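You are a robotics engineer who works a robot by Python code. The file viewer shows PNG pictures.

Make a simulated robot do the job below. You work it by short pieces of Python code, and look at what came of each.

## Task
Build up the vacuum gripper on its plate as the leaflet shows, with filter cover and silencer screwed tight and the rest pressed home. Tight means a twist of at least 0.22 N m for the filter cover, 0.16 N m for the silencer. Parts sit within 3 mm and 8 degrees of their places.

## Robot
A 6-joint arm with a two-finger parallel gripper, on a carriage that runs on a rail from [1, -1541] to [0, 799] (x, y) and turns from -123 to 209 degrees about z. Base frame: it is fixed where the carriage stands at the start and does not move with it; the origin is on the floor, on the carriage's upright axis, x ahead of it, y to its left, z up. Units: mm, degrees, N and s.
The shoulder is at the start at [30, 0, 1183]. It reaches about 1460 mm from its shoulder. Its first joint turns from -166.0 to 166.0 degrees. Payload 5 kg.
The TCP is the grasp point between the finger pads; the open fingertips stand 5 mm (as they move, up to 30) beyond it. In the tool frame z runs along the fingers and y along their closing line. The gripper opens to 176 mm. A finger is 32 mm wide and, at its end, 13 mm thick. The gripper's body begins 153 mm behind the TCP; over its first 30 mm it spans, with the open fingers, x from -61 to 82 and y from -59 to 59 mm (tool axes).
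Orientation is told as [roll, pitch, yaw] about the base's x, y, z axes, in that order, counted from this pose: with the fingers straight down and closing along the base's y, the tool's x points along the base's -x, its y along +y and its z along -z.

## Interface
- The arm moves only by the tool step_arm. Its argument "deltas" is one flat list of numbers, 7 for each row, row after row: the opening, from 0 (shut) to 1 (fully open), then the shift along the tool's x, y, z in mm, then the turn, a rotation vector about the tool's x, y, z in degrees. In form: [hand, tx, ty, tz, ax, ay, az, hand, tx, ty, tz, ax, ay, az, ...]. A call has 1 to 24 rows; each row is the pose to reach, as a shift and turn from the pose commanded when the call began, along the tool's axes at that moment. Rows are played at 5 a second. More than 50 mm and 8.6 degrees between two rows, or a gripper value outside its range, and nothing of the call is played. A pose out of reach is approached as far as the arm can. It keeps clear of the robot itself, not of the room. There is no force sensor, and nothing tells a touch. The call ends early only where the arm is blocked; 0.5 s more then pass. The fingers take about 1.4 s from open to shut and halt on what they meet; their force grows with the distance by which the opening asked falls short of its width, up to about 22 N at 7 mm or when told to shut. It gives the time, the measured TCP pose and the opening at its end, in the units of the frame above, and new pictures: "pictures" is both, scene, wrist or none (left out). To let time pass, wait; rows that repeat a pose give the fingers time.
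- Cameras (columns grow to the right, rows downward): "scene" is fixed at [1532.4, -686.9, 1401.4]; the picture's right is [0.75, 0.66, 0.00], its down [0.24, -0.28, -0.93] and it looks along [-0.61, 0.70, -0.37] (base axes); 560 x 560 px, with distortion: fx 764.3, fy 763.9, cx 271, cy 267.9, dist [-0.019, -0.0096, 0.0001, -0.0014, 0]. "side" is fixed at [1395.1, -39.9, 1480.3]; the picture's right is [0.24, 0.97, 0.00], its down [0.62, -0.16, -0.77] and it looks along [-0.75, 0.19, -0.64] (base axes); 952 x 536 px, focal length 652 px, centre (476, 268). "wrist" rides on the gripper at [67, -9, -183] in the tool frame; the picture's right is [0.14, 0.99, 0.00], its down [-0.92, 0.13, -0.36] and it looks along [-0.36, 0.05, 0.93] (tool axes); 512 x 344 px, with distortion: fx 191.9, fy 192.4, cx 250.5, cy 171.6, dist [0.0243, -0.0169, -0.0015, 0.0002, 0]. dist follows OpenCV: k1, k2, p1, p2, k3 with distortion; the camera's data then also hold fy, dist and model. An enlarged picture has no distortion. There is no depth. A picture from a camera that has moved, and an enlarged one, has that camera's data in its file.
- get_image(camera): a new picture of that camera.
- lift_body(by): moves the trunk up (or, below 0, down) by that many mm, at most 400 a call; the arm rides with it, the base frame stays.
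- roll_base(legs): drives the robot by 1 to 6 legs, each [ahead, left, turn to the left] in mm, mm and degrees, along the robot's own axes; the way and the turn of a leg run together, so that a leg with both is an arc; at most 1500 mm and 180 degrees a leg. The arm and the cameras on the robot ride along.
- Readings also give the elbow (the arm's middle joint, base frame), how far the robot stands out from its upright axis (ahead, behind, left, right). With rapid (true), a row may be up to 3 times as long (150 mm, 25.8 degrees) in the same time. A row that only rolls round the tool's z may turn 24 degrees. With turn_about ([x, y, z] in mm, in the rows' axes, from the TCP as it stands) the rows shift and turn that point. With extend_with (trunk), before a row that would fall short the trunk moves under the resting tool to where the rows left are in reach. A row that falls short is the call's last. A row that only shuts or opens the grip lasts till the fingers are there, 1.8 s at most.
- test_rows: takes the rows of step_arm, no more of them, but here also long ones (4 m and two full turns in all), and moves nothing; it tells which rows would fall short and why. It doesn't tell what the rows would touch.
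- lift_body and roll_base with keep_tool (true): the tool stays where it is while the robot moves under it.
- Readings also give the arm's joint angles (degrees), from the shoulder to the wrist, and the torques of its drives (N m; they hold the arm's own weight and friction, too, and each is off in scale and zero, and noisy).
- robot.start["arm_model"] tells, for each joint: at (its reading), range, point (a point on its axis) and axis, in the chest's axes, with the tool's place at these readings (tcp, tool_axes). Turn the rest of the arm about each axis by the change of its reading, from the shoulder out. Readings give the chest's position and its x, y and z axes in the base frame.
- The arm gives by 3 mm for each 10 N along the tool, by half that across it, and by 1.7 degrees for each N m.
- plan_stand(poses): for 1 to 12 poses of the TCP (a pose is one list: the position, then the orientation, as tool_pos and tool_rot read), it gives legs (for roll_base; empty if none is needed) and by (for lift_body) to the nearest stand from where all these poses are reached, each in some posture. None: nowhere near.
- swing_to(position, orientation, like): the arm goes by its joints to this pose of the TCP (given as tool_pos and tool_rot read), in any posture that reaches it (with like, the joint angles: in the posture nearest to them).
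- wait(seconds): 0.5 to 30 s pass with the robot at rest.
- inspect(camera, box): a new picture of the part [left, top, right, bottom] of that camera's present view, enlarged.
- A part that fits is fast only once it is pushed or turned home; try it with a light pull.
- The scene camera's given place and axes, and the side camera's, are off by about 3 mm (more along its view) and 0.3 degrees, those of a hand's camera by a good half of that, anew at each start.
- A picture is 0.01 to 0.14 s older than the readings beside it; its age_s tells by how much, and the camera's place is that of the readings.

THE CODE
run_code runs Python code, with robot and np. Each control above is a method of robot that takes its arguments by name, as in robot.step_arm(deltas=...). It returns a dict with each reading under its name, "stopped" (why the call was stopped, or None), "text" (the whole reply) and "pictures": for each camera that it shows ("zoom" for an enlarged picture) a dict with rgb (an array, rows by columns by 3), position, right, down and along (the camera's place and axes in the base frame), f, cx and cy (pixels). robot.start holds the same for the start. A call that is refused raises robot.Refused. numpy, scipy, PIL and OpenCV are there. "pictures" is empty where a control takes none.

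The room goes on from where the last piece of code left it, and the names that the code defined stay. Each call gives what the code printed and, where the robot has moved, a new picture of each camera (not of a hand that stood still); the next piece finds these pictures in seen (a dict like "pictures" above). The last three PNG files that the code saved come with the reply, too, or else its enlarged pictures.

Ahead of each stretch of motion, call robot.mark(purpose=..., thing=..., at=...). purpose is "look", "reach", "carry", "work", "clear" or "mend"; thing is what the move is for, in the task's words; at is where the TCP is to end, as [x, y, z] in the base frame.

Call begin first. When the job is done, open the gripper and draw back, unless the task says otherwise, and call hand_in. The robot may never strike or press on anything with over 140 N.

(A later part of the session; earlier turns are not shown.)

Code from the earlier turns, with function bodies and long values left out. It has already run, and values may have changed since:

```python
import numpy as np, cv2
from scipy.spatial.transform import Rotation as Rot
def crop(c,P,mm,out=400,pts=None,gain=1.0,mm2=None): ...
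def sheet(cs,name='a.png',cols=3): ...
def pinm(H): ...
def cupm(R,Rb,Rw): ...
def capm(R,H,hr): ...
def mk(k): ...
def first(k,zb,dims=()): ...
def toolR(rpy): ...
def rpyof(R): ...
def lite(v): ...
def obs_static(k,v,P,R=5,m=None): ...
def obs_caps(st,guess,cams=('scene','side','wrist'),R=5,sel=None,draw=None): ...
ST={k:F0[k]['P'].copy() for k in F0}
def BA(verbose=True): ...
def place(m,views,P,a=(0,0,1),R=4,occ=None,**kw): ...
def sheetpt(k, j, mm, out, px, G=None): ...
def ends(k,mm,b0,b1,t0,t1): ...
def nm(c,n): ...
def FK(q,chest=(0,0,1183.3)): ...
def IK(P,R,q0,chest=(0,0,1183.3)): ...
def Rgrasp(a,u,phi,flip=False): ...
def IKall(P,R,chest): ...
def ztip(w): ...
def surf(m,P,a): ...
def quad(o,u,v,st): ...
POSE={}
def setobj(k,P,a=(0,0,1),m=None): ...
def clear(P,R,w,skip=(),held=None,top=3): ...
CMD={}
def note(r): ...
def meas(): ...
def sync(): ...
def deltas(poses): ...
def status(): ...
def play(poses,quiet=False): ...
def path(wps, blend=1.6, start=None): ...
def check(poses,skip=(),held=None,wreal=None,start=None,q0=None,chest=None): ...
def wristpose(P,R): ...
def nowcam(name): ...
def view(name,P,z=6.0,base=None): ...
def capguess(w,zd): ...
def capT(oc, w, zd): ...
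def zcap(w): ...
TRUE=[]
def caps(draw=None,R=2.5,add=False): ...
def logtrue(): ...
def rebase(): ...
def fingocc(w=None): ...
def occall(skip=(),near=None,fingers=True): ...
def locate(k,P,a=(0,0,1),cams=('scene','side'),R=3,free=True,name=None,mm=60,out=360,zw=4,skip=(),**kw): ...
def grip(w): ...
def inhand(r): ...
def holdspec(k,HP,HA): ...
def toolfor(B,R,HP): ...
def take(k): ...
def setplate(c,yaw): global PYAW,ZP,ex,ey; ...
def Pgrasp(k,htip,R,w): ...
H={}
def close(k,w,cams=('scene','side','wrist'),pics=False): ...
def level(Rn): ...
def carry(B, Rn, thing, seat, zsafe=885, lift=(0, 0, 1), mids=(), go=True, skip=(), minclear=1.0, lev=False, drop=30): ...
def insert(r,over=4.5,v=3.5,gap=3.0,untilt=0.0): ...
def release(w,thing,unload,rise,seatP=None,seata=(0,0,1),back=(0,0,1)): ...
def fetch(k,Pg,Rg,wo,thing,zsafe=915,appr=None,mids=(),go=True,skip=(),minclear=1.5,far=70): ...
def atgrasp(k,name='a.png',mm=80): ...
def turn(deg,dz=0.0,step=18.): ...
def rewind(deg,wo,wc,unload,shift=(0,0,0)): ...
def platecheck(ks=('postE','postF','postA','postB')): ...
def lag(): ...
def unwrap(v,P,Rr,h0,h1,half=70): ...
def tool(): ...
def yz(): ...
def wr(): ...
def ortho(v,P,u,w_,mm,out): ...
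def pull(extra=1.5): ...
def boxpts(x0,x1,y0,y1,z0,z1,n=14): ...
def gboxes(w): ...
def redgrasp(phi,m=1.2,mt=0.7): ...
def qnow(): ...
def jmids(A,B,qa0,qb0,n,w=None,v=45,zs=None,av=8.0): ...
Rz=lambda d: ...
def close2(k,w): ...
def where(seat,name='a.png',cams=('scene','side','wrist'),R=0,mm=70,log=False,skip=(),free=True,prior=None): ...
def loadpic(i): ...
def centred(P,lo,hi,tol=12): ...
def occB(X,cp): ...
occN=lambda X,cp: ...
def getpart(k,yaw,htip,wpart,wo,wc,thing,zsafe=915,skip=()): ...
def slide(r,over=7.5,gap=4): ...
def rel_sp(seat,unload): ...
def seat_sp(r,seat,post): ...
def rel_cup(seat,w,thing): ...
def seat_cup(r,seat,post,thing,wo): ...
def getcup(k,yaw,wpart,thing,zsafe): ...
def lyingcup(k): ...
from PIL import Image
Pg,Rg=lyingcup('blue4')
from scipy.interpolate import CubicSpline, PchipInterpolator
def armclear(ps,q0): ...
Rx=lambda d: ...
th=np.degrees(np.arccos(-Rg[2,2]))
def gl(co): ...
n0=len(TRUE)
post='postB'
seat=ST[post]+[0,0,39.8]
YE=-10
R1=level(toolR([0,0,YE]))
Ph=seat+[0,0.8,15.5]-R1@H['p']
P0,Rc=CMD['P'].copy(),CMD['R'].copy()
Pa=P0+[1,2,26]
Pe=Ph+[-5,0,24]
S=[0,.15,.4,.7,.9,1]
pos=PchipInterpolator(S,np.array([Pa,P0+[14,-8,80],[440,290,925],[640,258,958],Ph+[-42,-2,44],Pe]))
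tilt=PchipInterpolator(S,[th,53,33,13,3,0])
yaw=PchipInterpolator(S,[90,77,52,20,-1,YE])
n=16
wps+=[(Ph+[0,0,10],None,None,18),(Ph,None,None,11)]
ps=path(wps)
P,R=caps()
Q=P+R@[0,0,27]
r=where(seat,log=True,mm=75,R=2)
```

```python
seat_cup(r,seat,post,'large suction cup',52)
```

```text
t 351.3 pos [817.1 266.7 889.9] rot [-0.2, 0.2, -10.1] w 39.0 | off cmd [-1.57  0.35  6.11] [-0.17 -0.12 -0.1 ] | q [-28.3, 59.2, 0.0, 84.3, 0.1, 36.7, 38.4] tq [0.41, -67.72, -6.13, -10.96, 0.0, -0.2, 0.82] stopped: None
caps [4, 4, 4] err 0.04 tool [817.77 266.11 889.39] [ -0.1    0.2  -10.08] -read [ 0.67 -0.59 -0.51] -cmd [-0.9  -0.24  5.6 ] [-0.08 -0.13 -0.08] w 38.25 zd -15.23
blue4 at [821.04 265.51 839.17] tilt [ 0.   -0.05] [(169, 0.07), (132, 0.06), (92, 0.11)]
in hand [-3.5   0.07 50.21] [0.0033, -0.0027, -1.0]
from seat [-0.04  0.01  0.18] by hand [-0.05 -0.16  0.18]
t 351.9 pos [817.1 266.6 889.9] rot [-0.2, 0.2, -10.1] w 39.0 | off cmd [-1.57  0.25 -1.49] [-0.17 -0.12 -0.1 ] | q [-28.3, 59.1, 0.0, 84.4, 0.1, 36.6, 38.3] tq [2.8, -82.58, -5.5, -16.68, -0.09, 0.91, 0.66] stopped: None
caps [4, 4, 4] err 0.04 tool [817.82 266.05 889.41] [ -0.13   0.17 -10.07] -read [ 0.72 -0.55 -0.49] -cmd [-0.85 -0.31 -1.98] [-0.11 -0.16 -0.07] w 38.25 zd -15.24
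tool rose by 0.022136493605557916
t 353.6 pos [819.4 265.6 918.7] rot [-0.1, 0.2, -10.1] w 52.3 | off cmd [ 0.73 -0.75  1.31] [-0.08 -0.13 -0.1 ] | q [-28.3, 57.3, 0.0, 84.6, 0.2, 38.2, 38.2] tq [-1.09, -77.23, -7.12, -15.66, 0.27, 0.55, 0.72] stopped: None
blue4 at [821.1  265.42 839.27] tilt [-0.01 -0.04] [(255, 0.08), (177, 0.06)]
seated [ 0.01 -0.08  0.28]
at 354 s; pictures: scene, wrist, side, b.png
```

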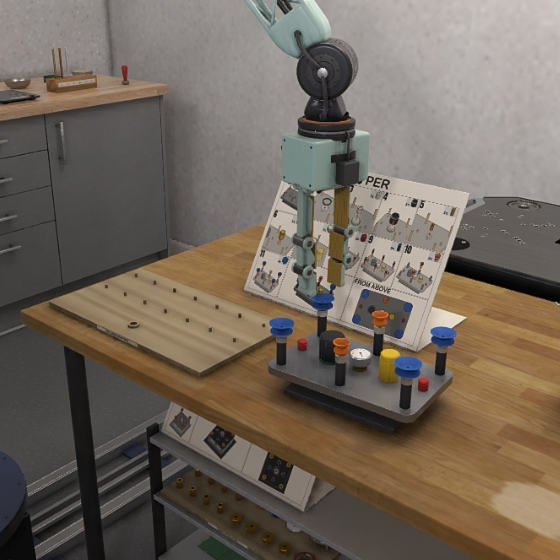

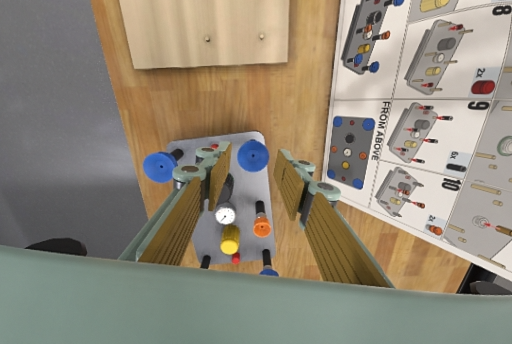

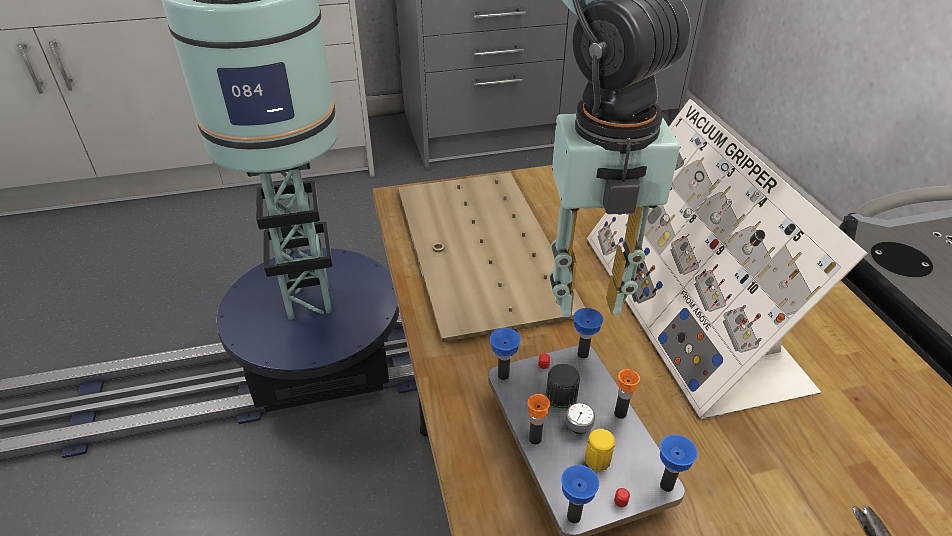

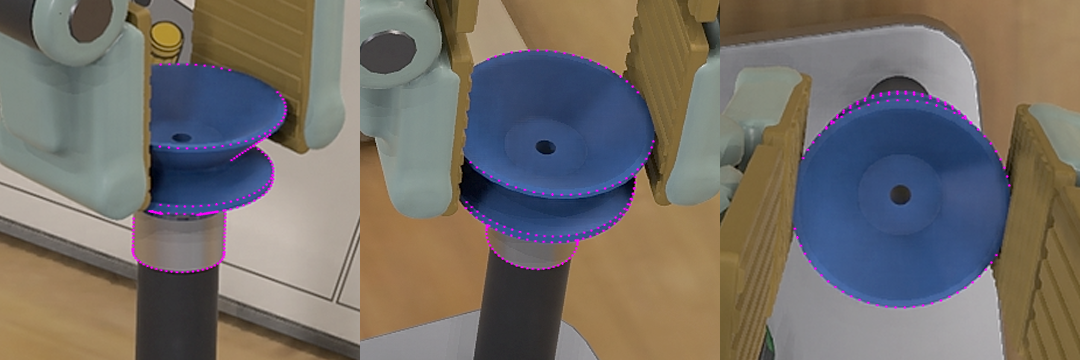

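```python
a=robot.inspect(camera='scene',box=[255,275,470,440])['pictures']['zoom']['rgb']
b=robot.inspect(camera='side',box=[475,300,715,536])['pictures']['zoom']['rgb']
c=robot.inspect(camera='scene',box=[345,282,425,346])['pictures']['zoom']['rgb']
d=robot.inspect(camera='side',box=[418,228,458,266])['pictures']['zoom']['rgb']
print(a.shape,b.shape,c.shape,d.shape)
Image.fromarray(a).save('a.png'); Image.fromarray(b).save('b.png')
h=500; rs=lambda x: np.array(Image.fromarray(x).resize((int(x.shape[1]*h/x.shape[0]),h)))
Image.fromarray(np.hstack([rs(c),rs(d)])).save('c.png')
try: platecheck()
except Exception as ex: print(ex)
for k in ('cover','yellow','gauge','red1','red2','or1','or2','blue1','blue2','blue3','blue4'):
    print(k,POSE[k][0].round(1),POSE[k][1].round(3).tolist())
```

```text
(560, 560, 3) (536, 952, 3) (560, 560, 3) (536, 952, 3)
plate [('postE', [-1.79, -2.94, 3.99], 0, 0), ('postF', [-1.72, -3.19, 3.96], 0, 0), ('postA', [-1.33, -2.87, 3.95], 0, 0), ('postB', [-1.25, -3.03, 3.83], 0, 0)]
cover [884.1 210.8 803.2] [0.0, 0.0, 1.0]
yellow [987.7 220.  799.8] [0.0, 0.0, 1.0]
gauge [935.9 215.4 799.2] [0.0, 0.0, 1.0]
red1 [1045.5  225.   799.2] [0.0, 0.0, 1.0]
red2 [826.4 205.7 799.2] [0.0, 0.0, 1.0]
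or1 [941.2 155.6 839. ] [0.0, 0.0, 1.0]
or2 [930.7 275.2 838.9] [0.0, 0.0, 1.0]
blue1 [1050.8  165.3  839. ] [0.0, 0.0, 1.0]
blue2 [1040.2  284.8  839. ] [0.0, 0.0, 1.0]
blue3 [831.6 146.  839. ] [0.0, 0.0, 1.0]
blue4 [821.1 265.5 839. ] [0.0, 0.0, 1.0]
at 354 s; pictures: a.png, b.png, c.png
```

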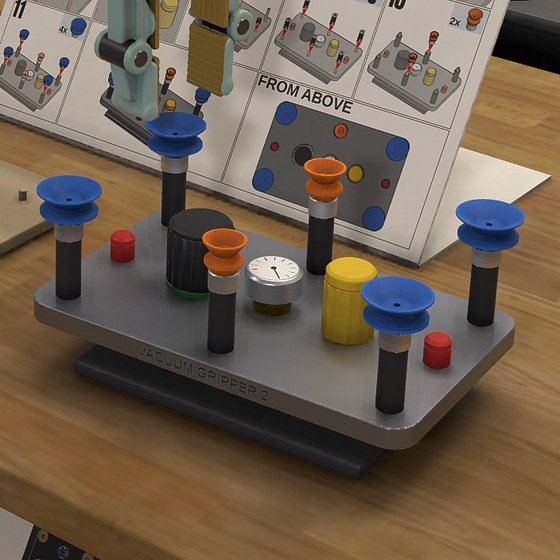

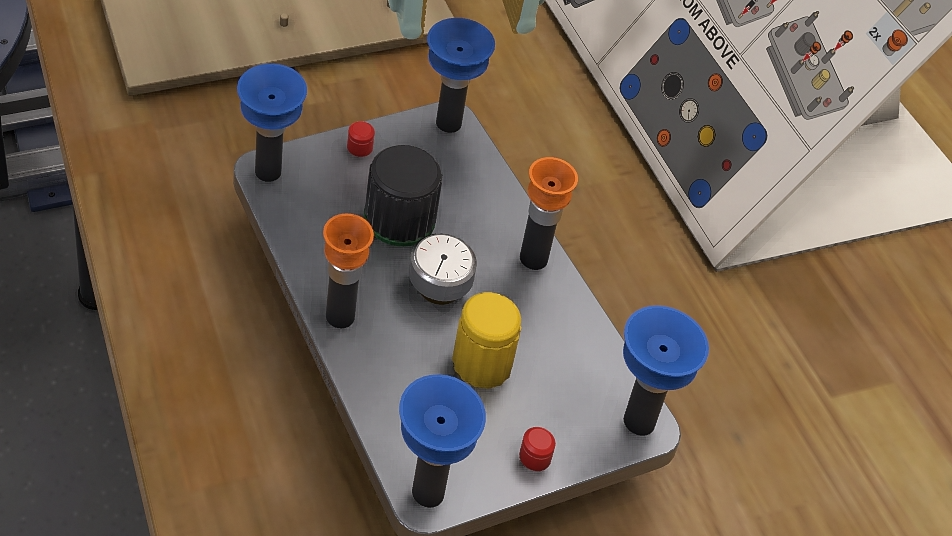

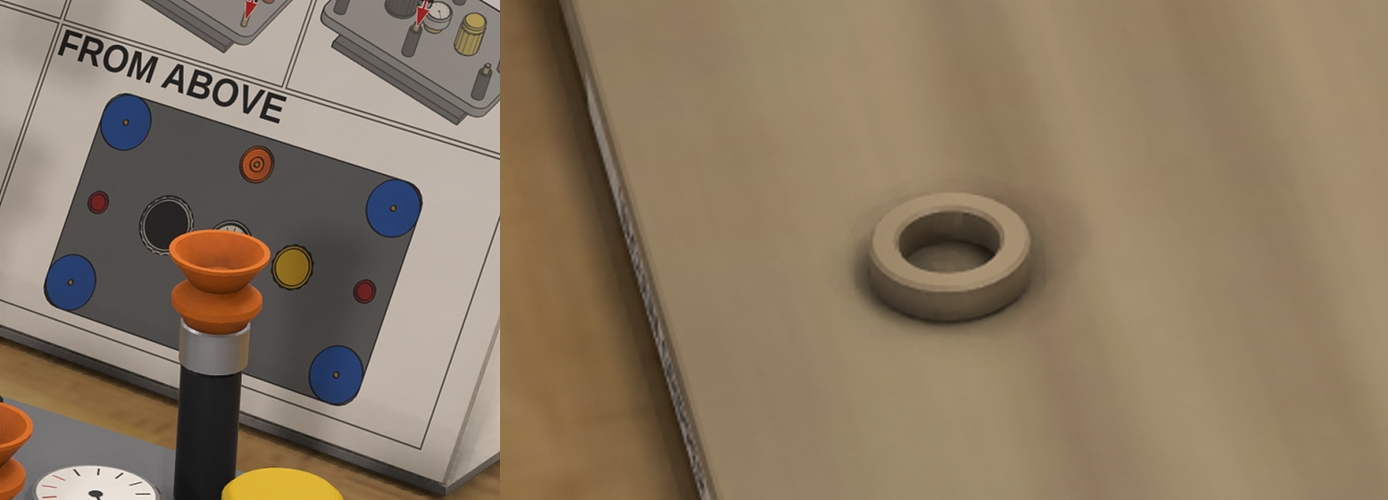

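```python
P0=CMD['P'].copy(); Pend=np.array([690,190,1040.])
ps=path([(P0+[-10,-6,35],None,64,30),(Pend,None,150,45)])
print(len(ps),check(ps))
robot.mark(purpose='clear',thing='vacuum gripper',at=Pend.tolist())
play(ps)
for k in ('cover','yellow','gauge','red1','red2','or1','or2','blue1','blue2','blue3','blue4'):
    try:
        P_,a_=POSE[k]; rr=locate(k,P_.copy(),a_.copy(),cams=('scene','side'),R=0,name='b.png',mm=70,out=200)
        print('   ->',k,(rr['P']-P_).round(2),round(float(np.degrees(np.arccos(min(1,rr['a'][2])))),1))
    except Exception as ex: print(k,ex)
a=robot.inspect(camera='scene',box=[255,275,470,440])['pictures']['zoom']['rgb']; Image.fromarray(a).save('a.png')
```

```text
7 rows; q min [-28.  40.  85.   0.  33.  38.] max [-28.  57. 107.   0.  39.  38.] step [0. 3. 5. 0. 2. 0.]  
  clear [(21.8, 'blue4', 'finger', 0), (48.0, 'postB', 'finger', 0), (56.3, 'sp5', 'finger', 0), (61.7, 'blue3', 'finger', 0), (64.5, 'cover', 'finger', 0)]
7 (array([-27.81,  40.5 , 106.77,   0.32,  33.03,  37.55]), 21.8, np.False_)
t 355.4 pos [ 690.3  189.3 1039.2] rot [0.3, 0.1, -10.0] w 149.1 | off cmd [ 0.3 -0.7 -0.8] [ 0.3 -0.3 -0. ] | q [-27.7, 40.3, 0.0, 107.2, 0.5, 32.3, 37.3] tq [-0.71, -63.73, -6.71, -13.02, 0.28, 0.1, 0.73] stopped: None
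cover at [884.07 210.89 803.27] tilt [-0.26  0.02] [(188, 0.09), (304, 0.09)]
   -> cover [-0.06  0.06  0.08] 0.3
yellow at [987.61 219.69 800.12] tilt [0.1  0.23] [(225, 0.09), (311, 0.15)]
   -> yellow [-0.12 -0.27  0.33] 0.3
gauge at [935.93 215.4  799.63] tilt [ 0.06 -0.22] [(227, 0.05), (230, 0.09)]
   -> gauge [-0.    0.01  0.44] 0.2
red1 at [1045.51  224.93  799.15] tilt [-0.52  0.55] [(151, 0.06), (167, 0.07)]
   -> red1 [ 0.   -0.12 -0.04] 0.8
red2 at [826.36 205.67 799.03] tilt [-0.51  0.43] [(154, 0.07), (166, 0.06)]
   -> red2 [ 0.   -0.06 -0.16] 0.7
or1 at [941.03 155.73 839.09] tilt [ 0.24 -0.1 ] [(253, 0.07), (232, 0.05)]
   -> or1 [-0.17  0.11  0.09] 0.3
or2 at [930.63 275.1  839.2 ] tilt [ 0.19 -0.2 ] [(248, 0.07), (234, 0.05)]
   -> or2 [-0.03 -0.06  0.31] 0.3
blue1 at [1050.7   165.37  839.29] tilt [ 0.02 -0.08] [(231, 0.09), (150, 0.07)]
   -> blue1 [-0.08  0.09  0.3 ] 0.1
blue2 at [1040.16  284.7   839.33] tilt [ 0.04 -0.01] [(230, 0.06), (158, 0.06)]
   -> blue2 [-0.07 -0.12  0.34] 0.0
blue3 at [831.61 146.05 839.26] tilt [ 0.05 -0.07] [(238, 0.07), (171, 0.08)]
   -> blue3 [-0.02  0.09  0.27] 0.1
blue4 at [821.04 265.46 839.29] tilt [ 0.09 -0.13] [(265, 0.08), (177, 0.07)]
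   -> blue4 [-0.04 -0.03  0.3 ] 0.2
at 355 s; pictures: scene, wrist, side, b.png, a.png
```

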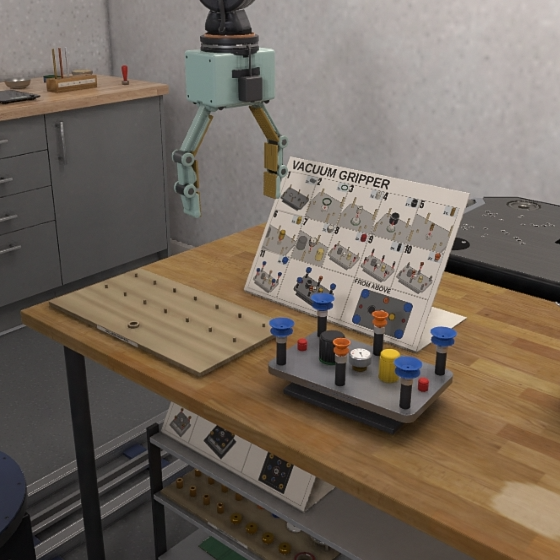

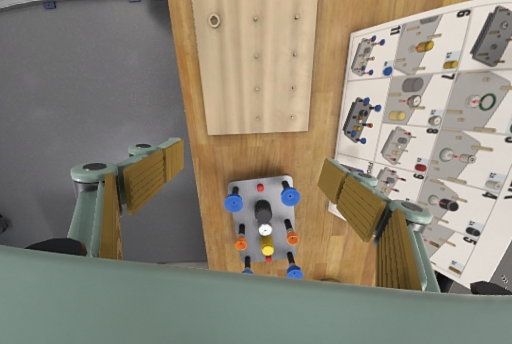

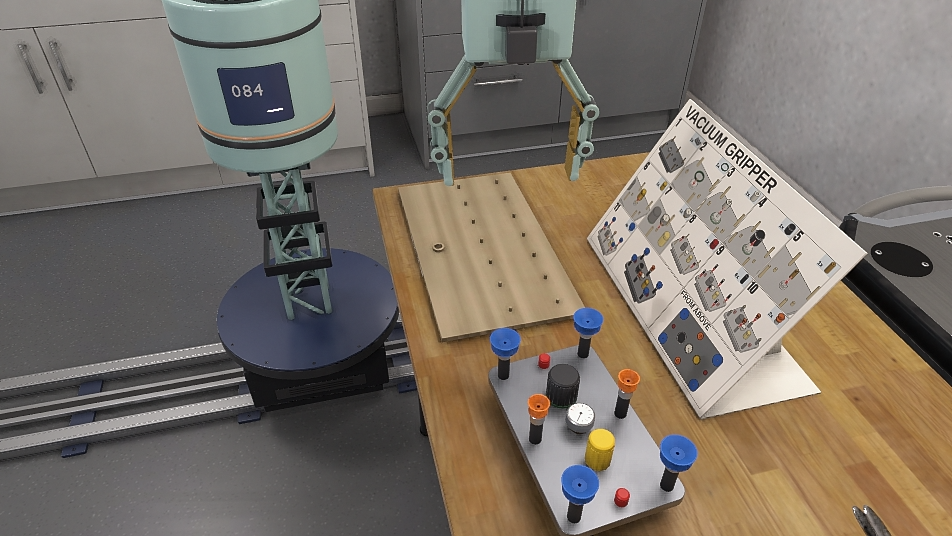

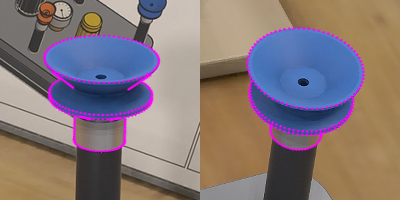

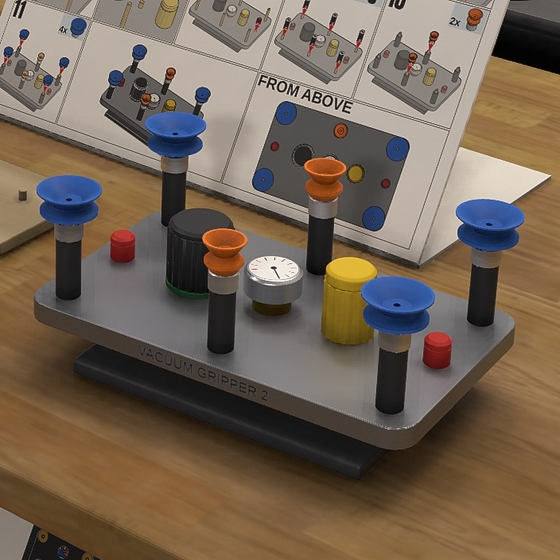

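Request:
hand_in()

```text
Handed in.
```

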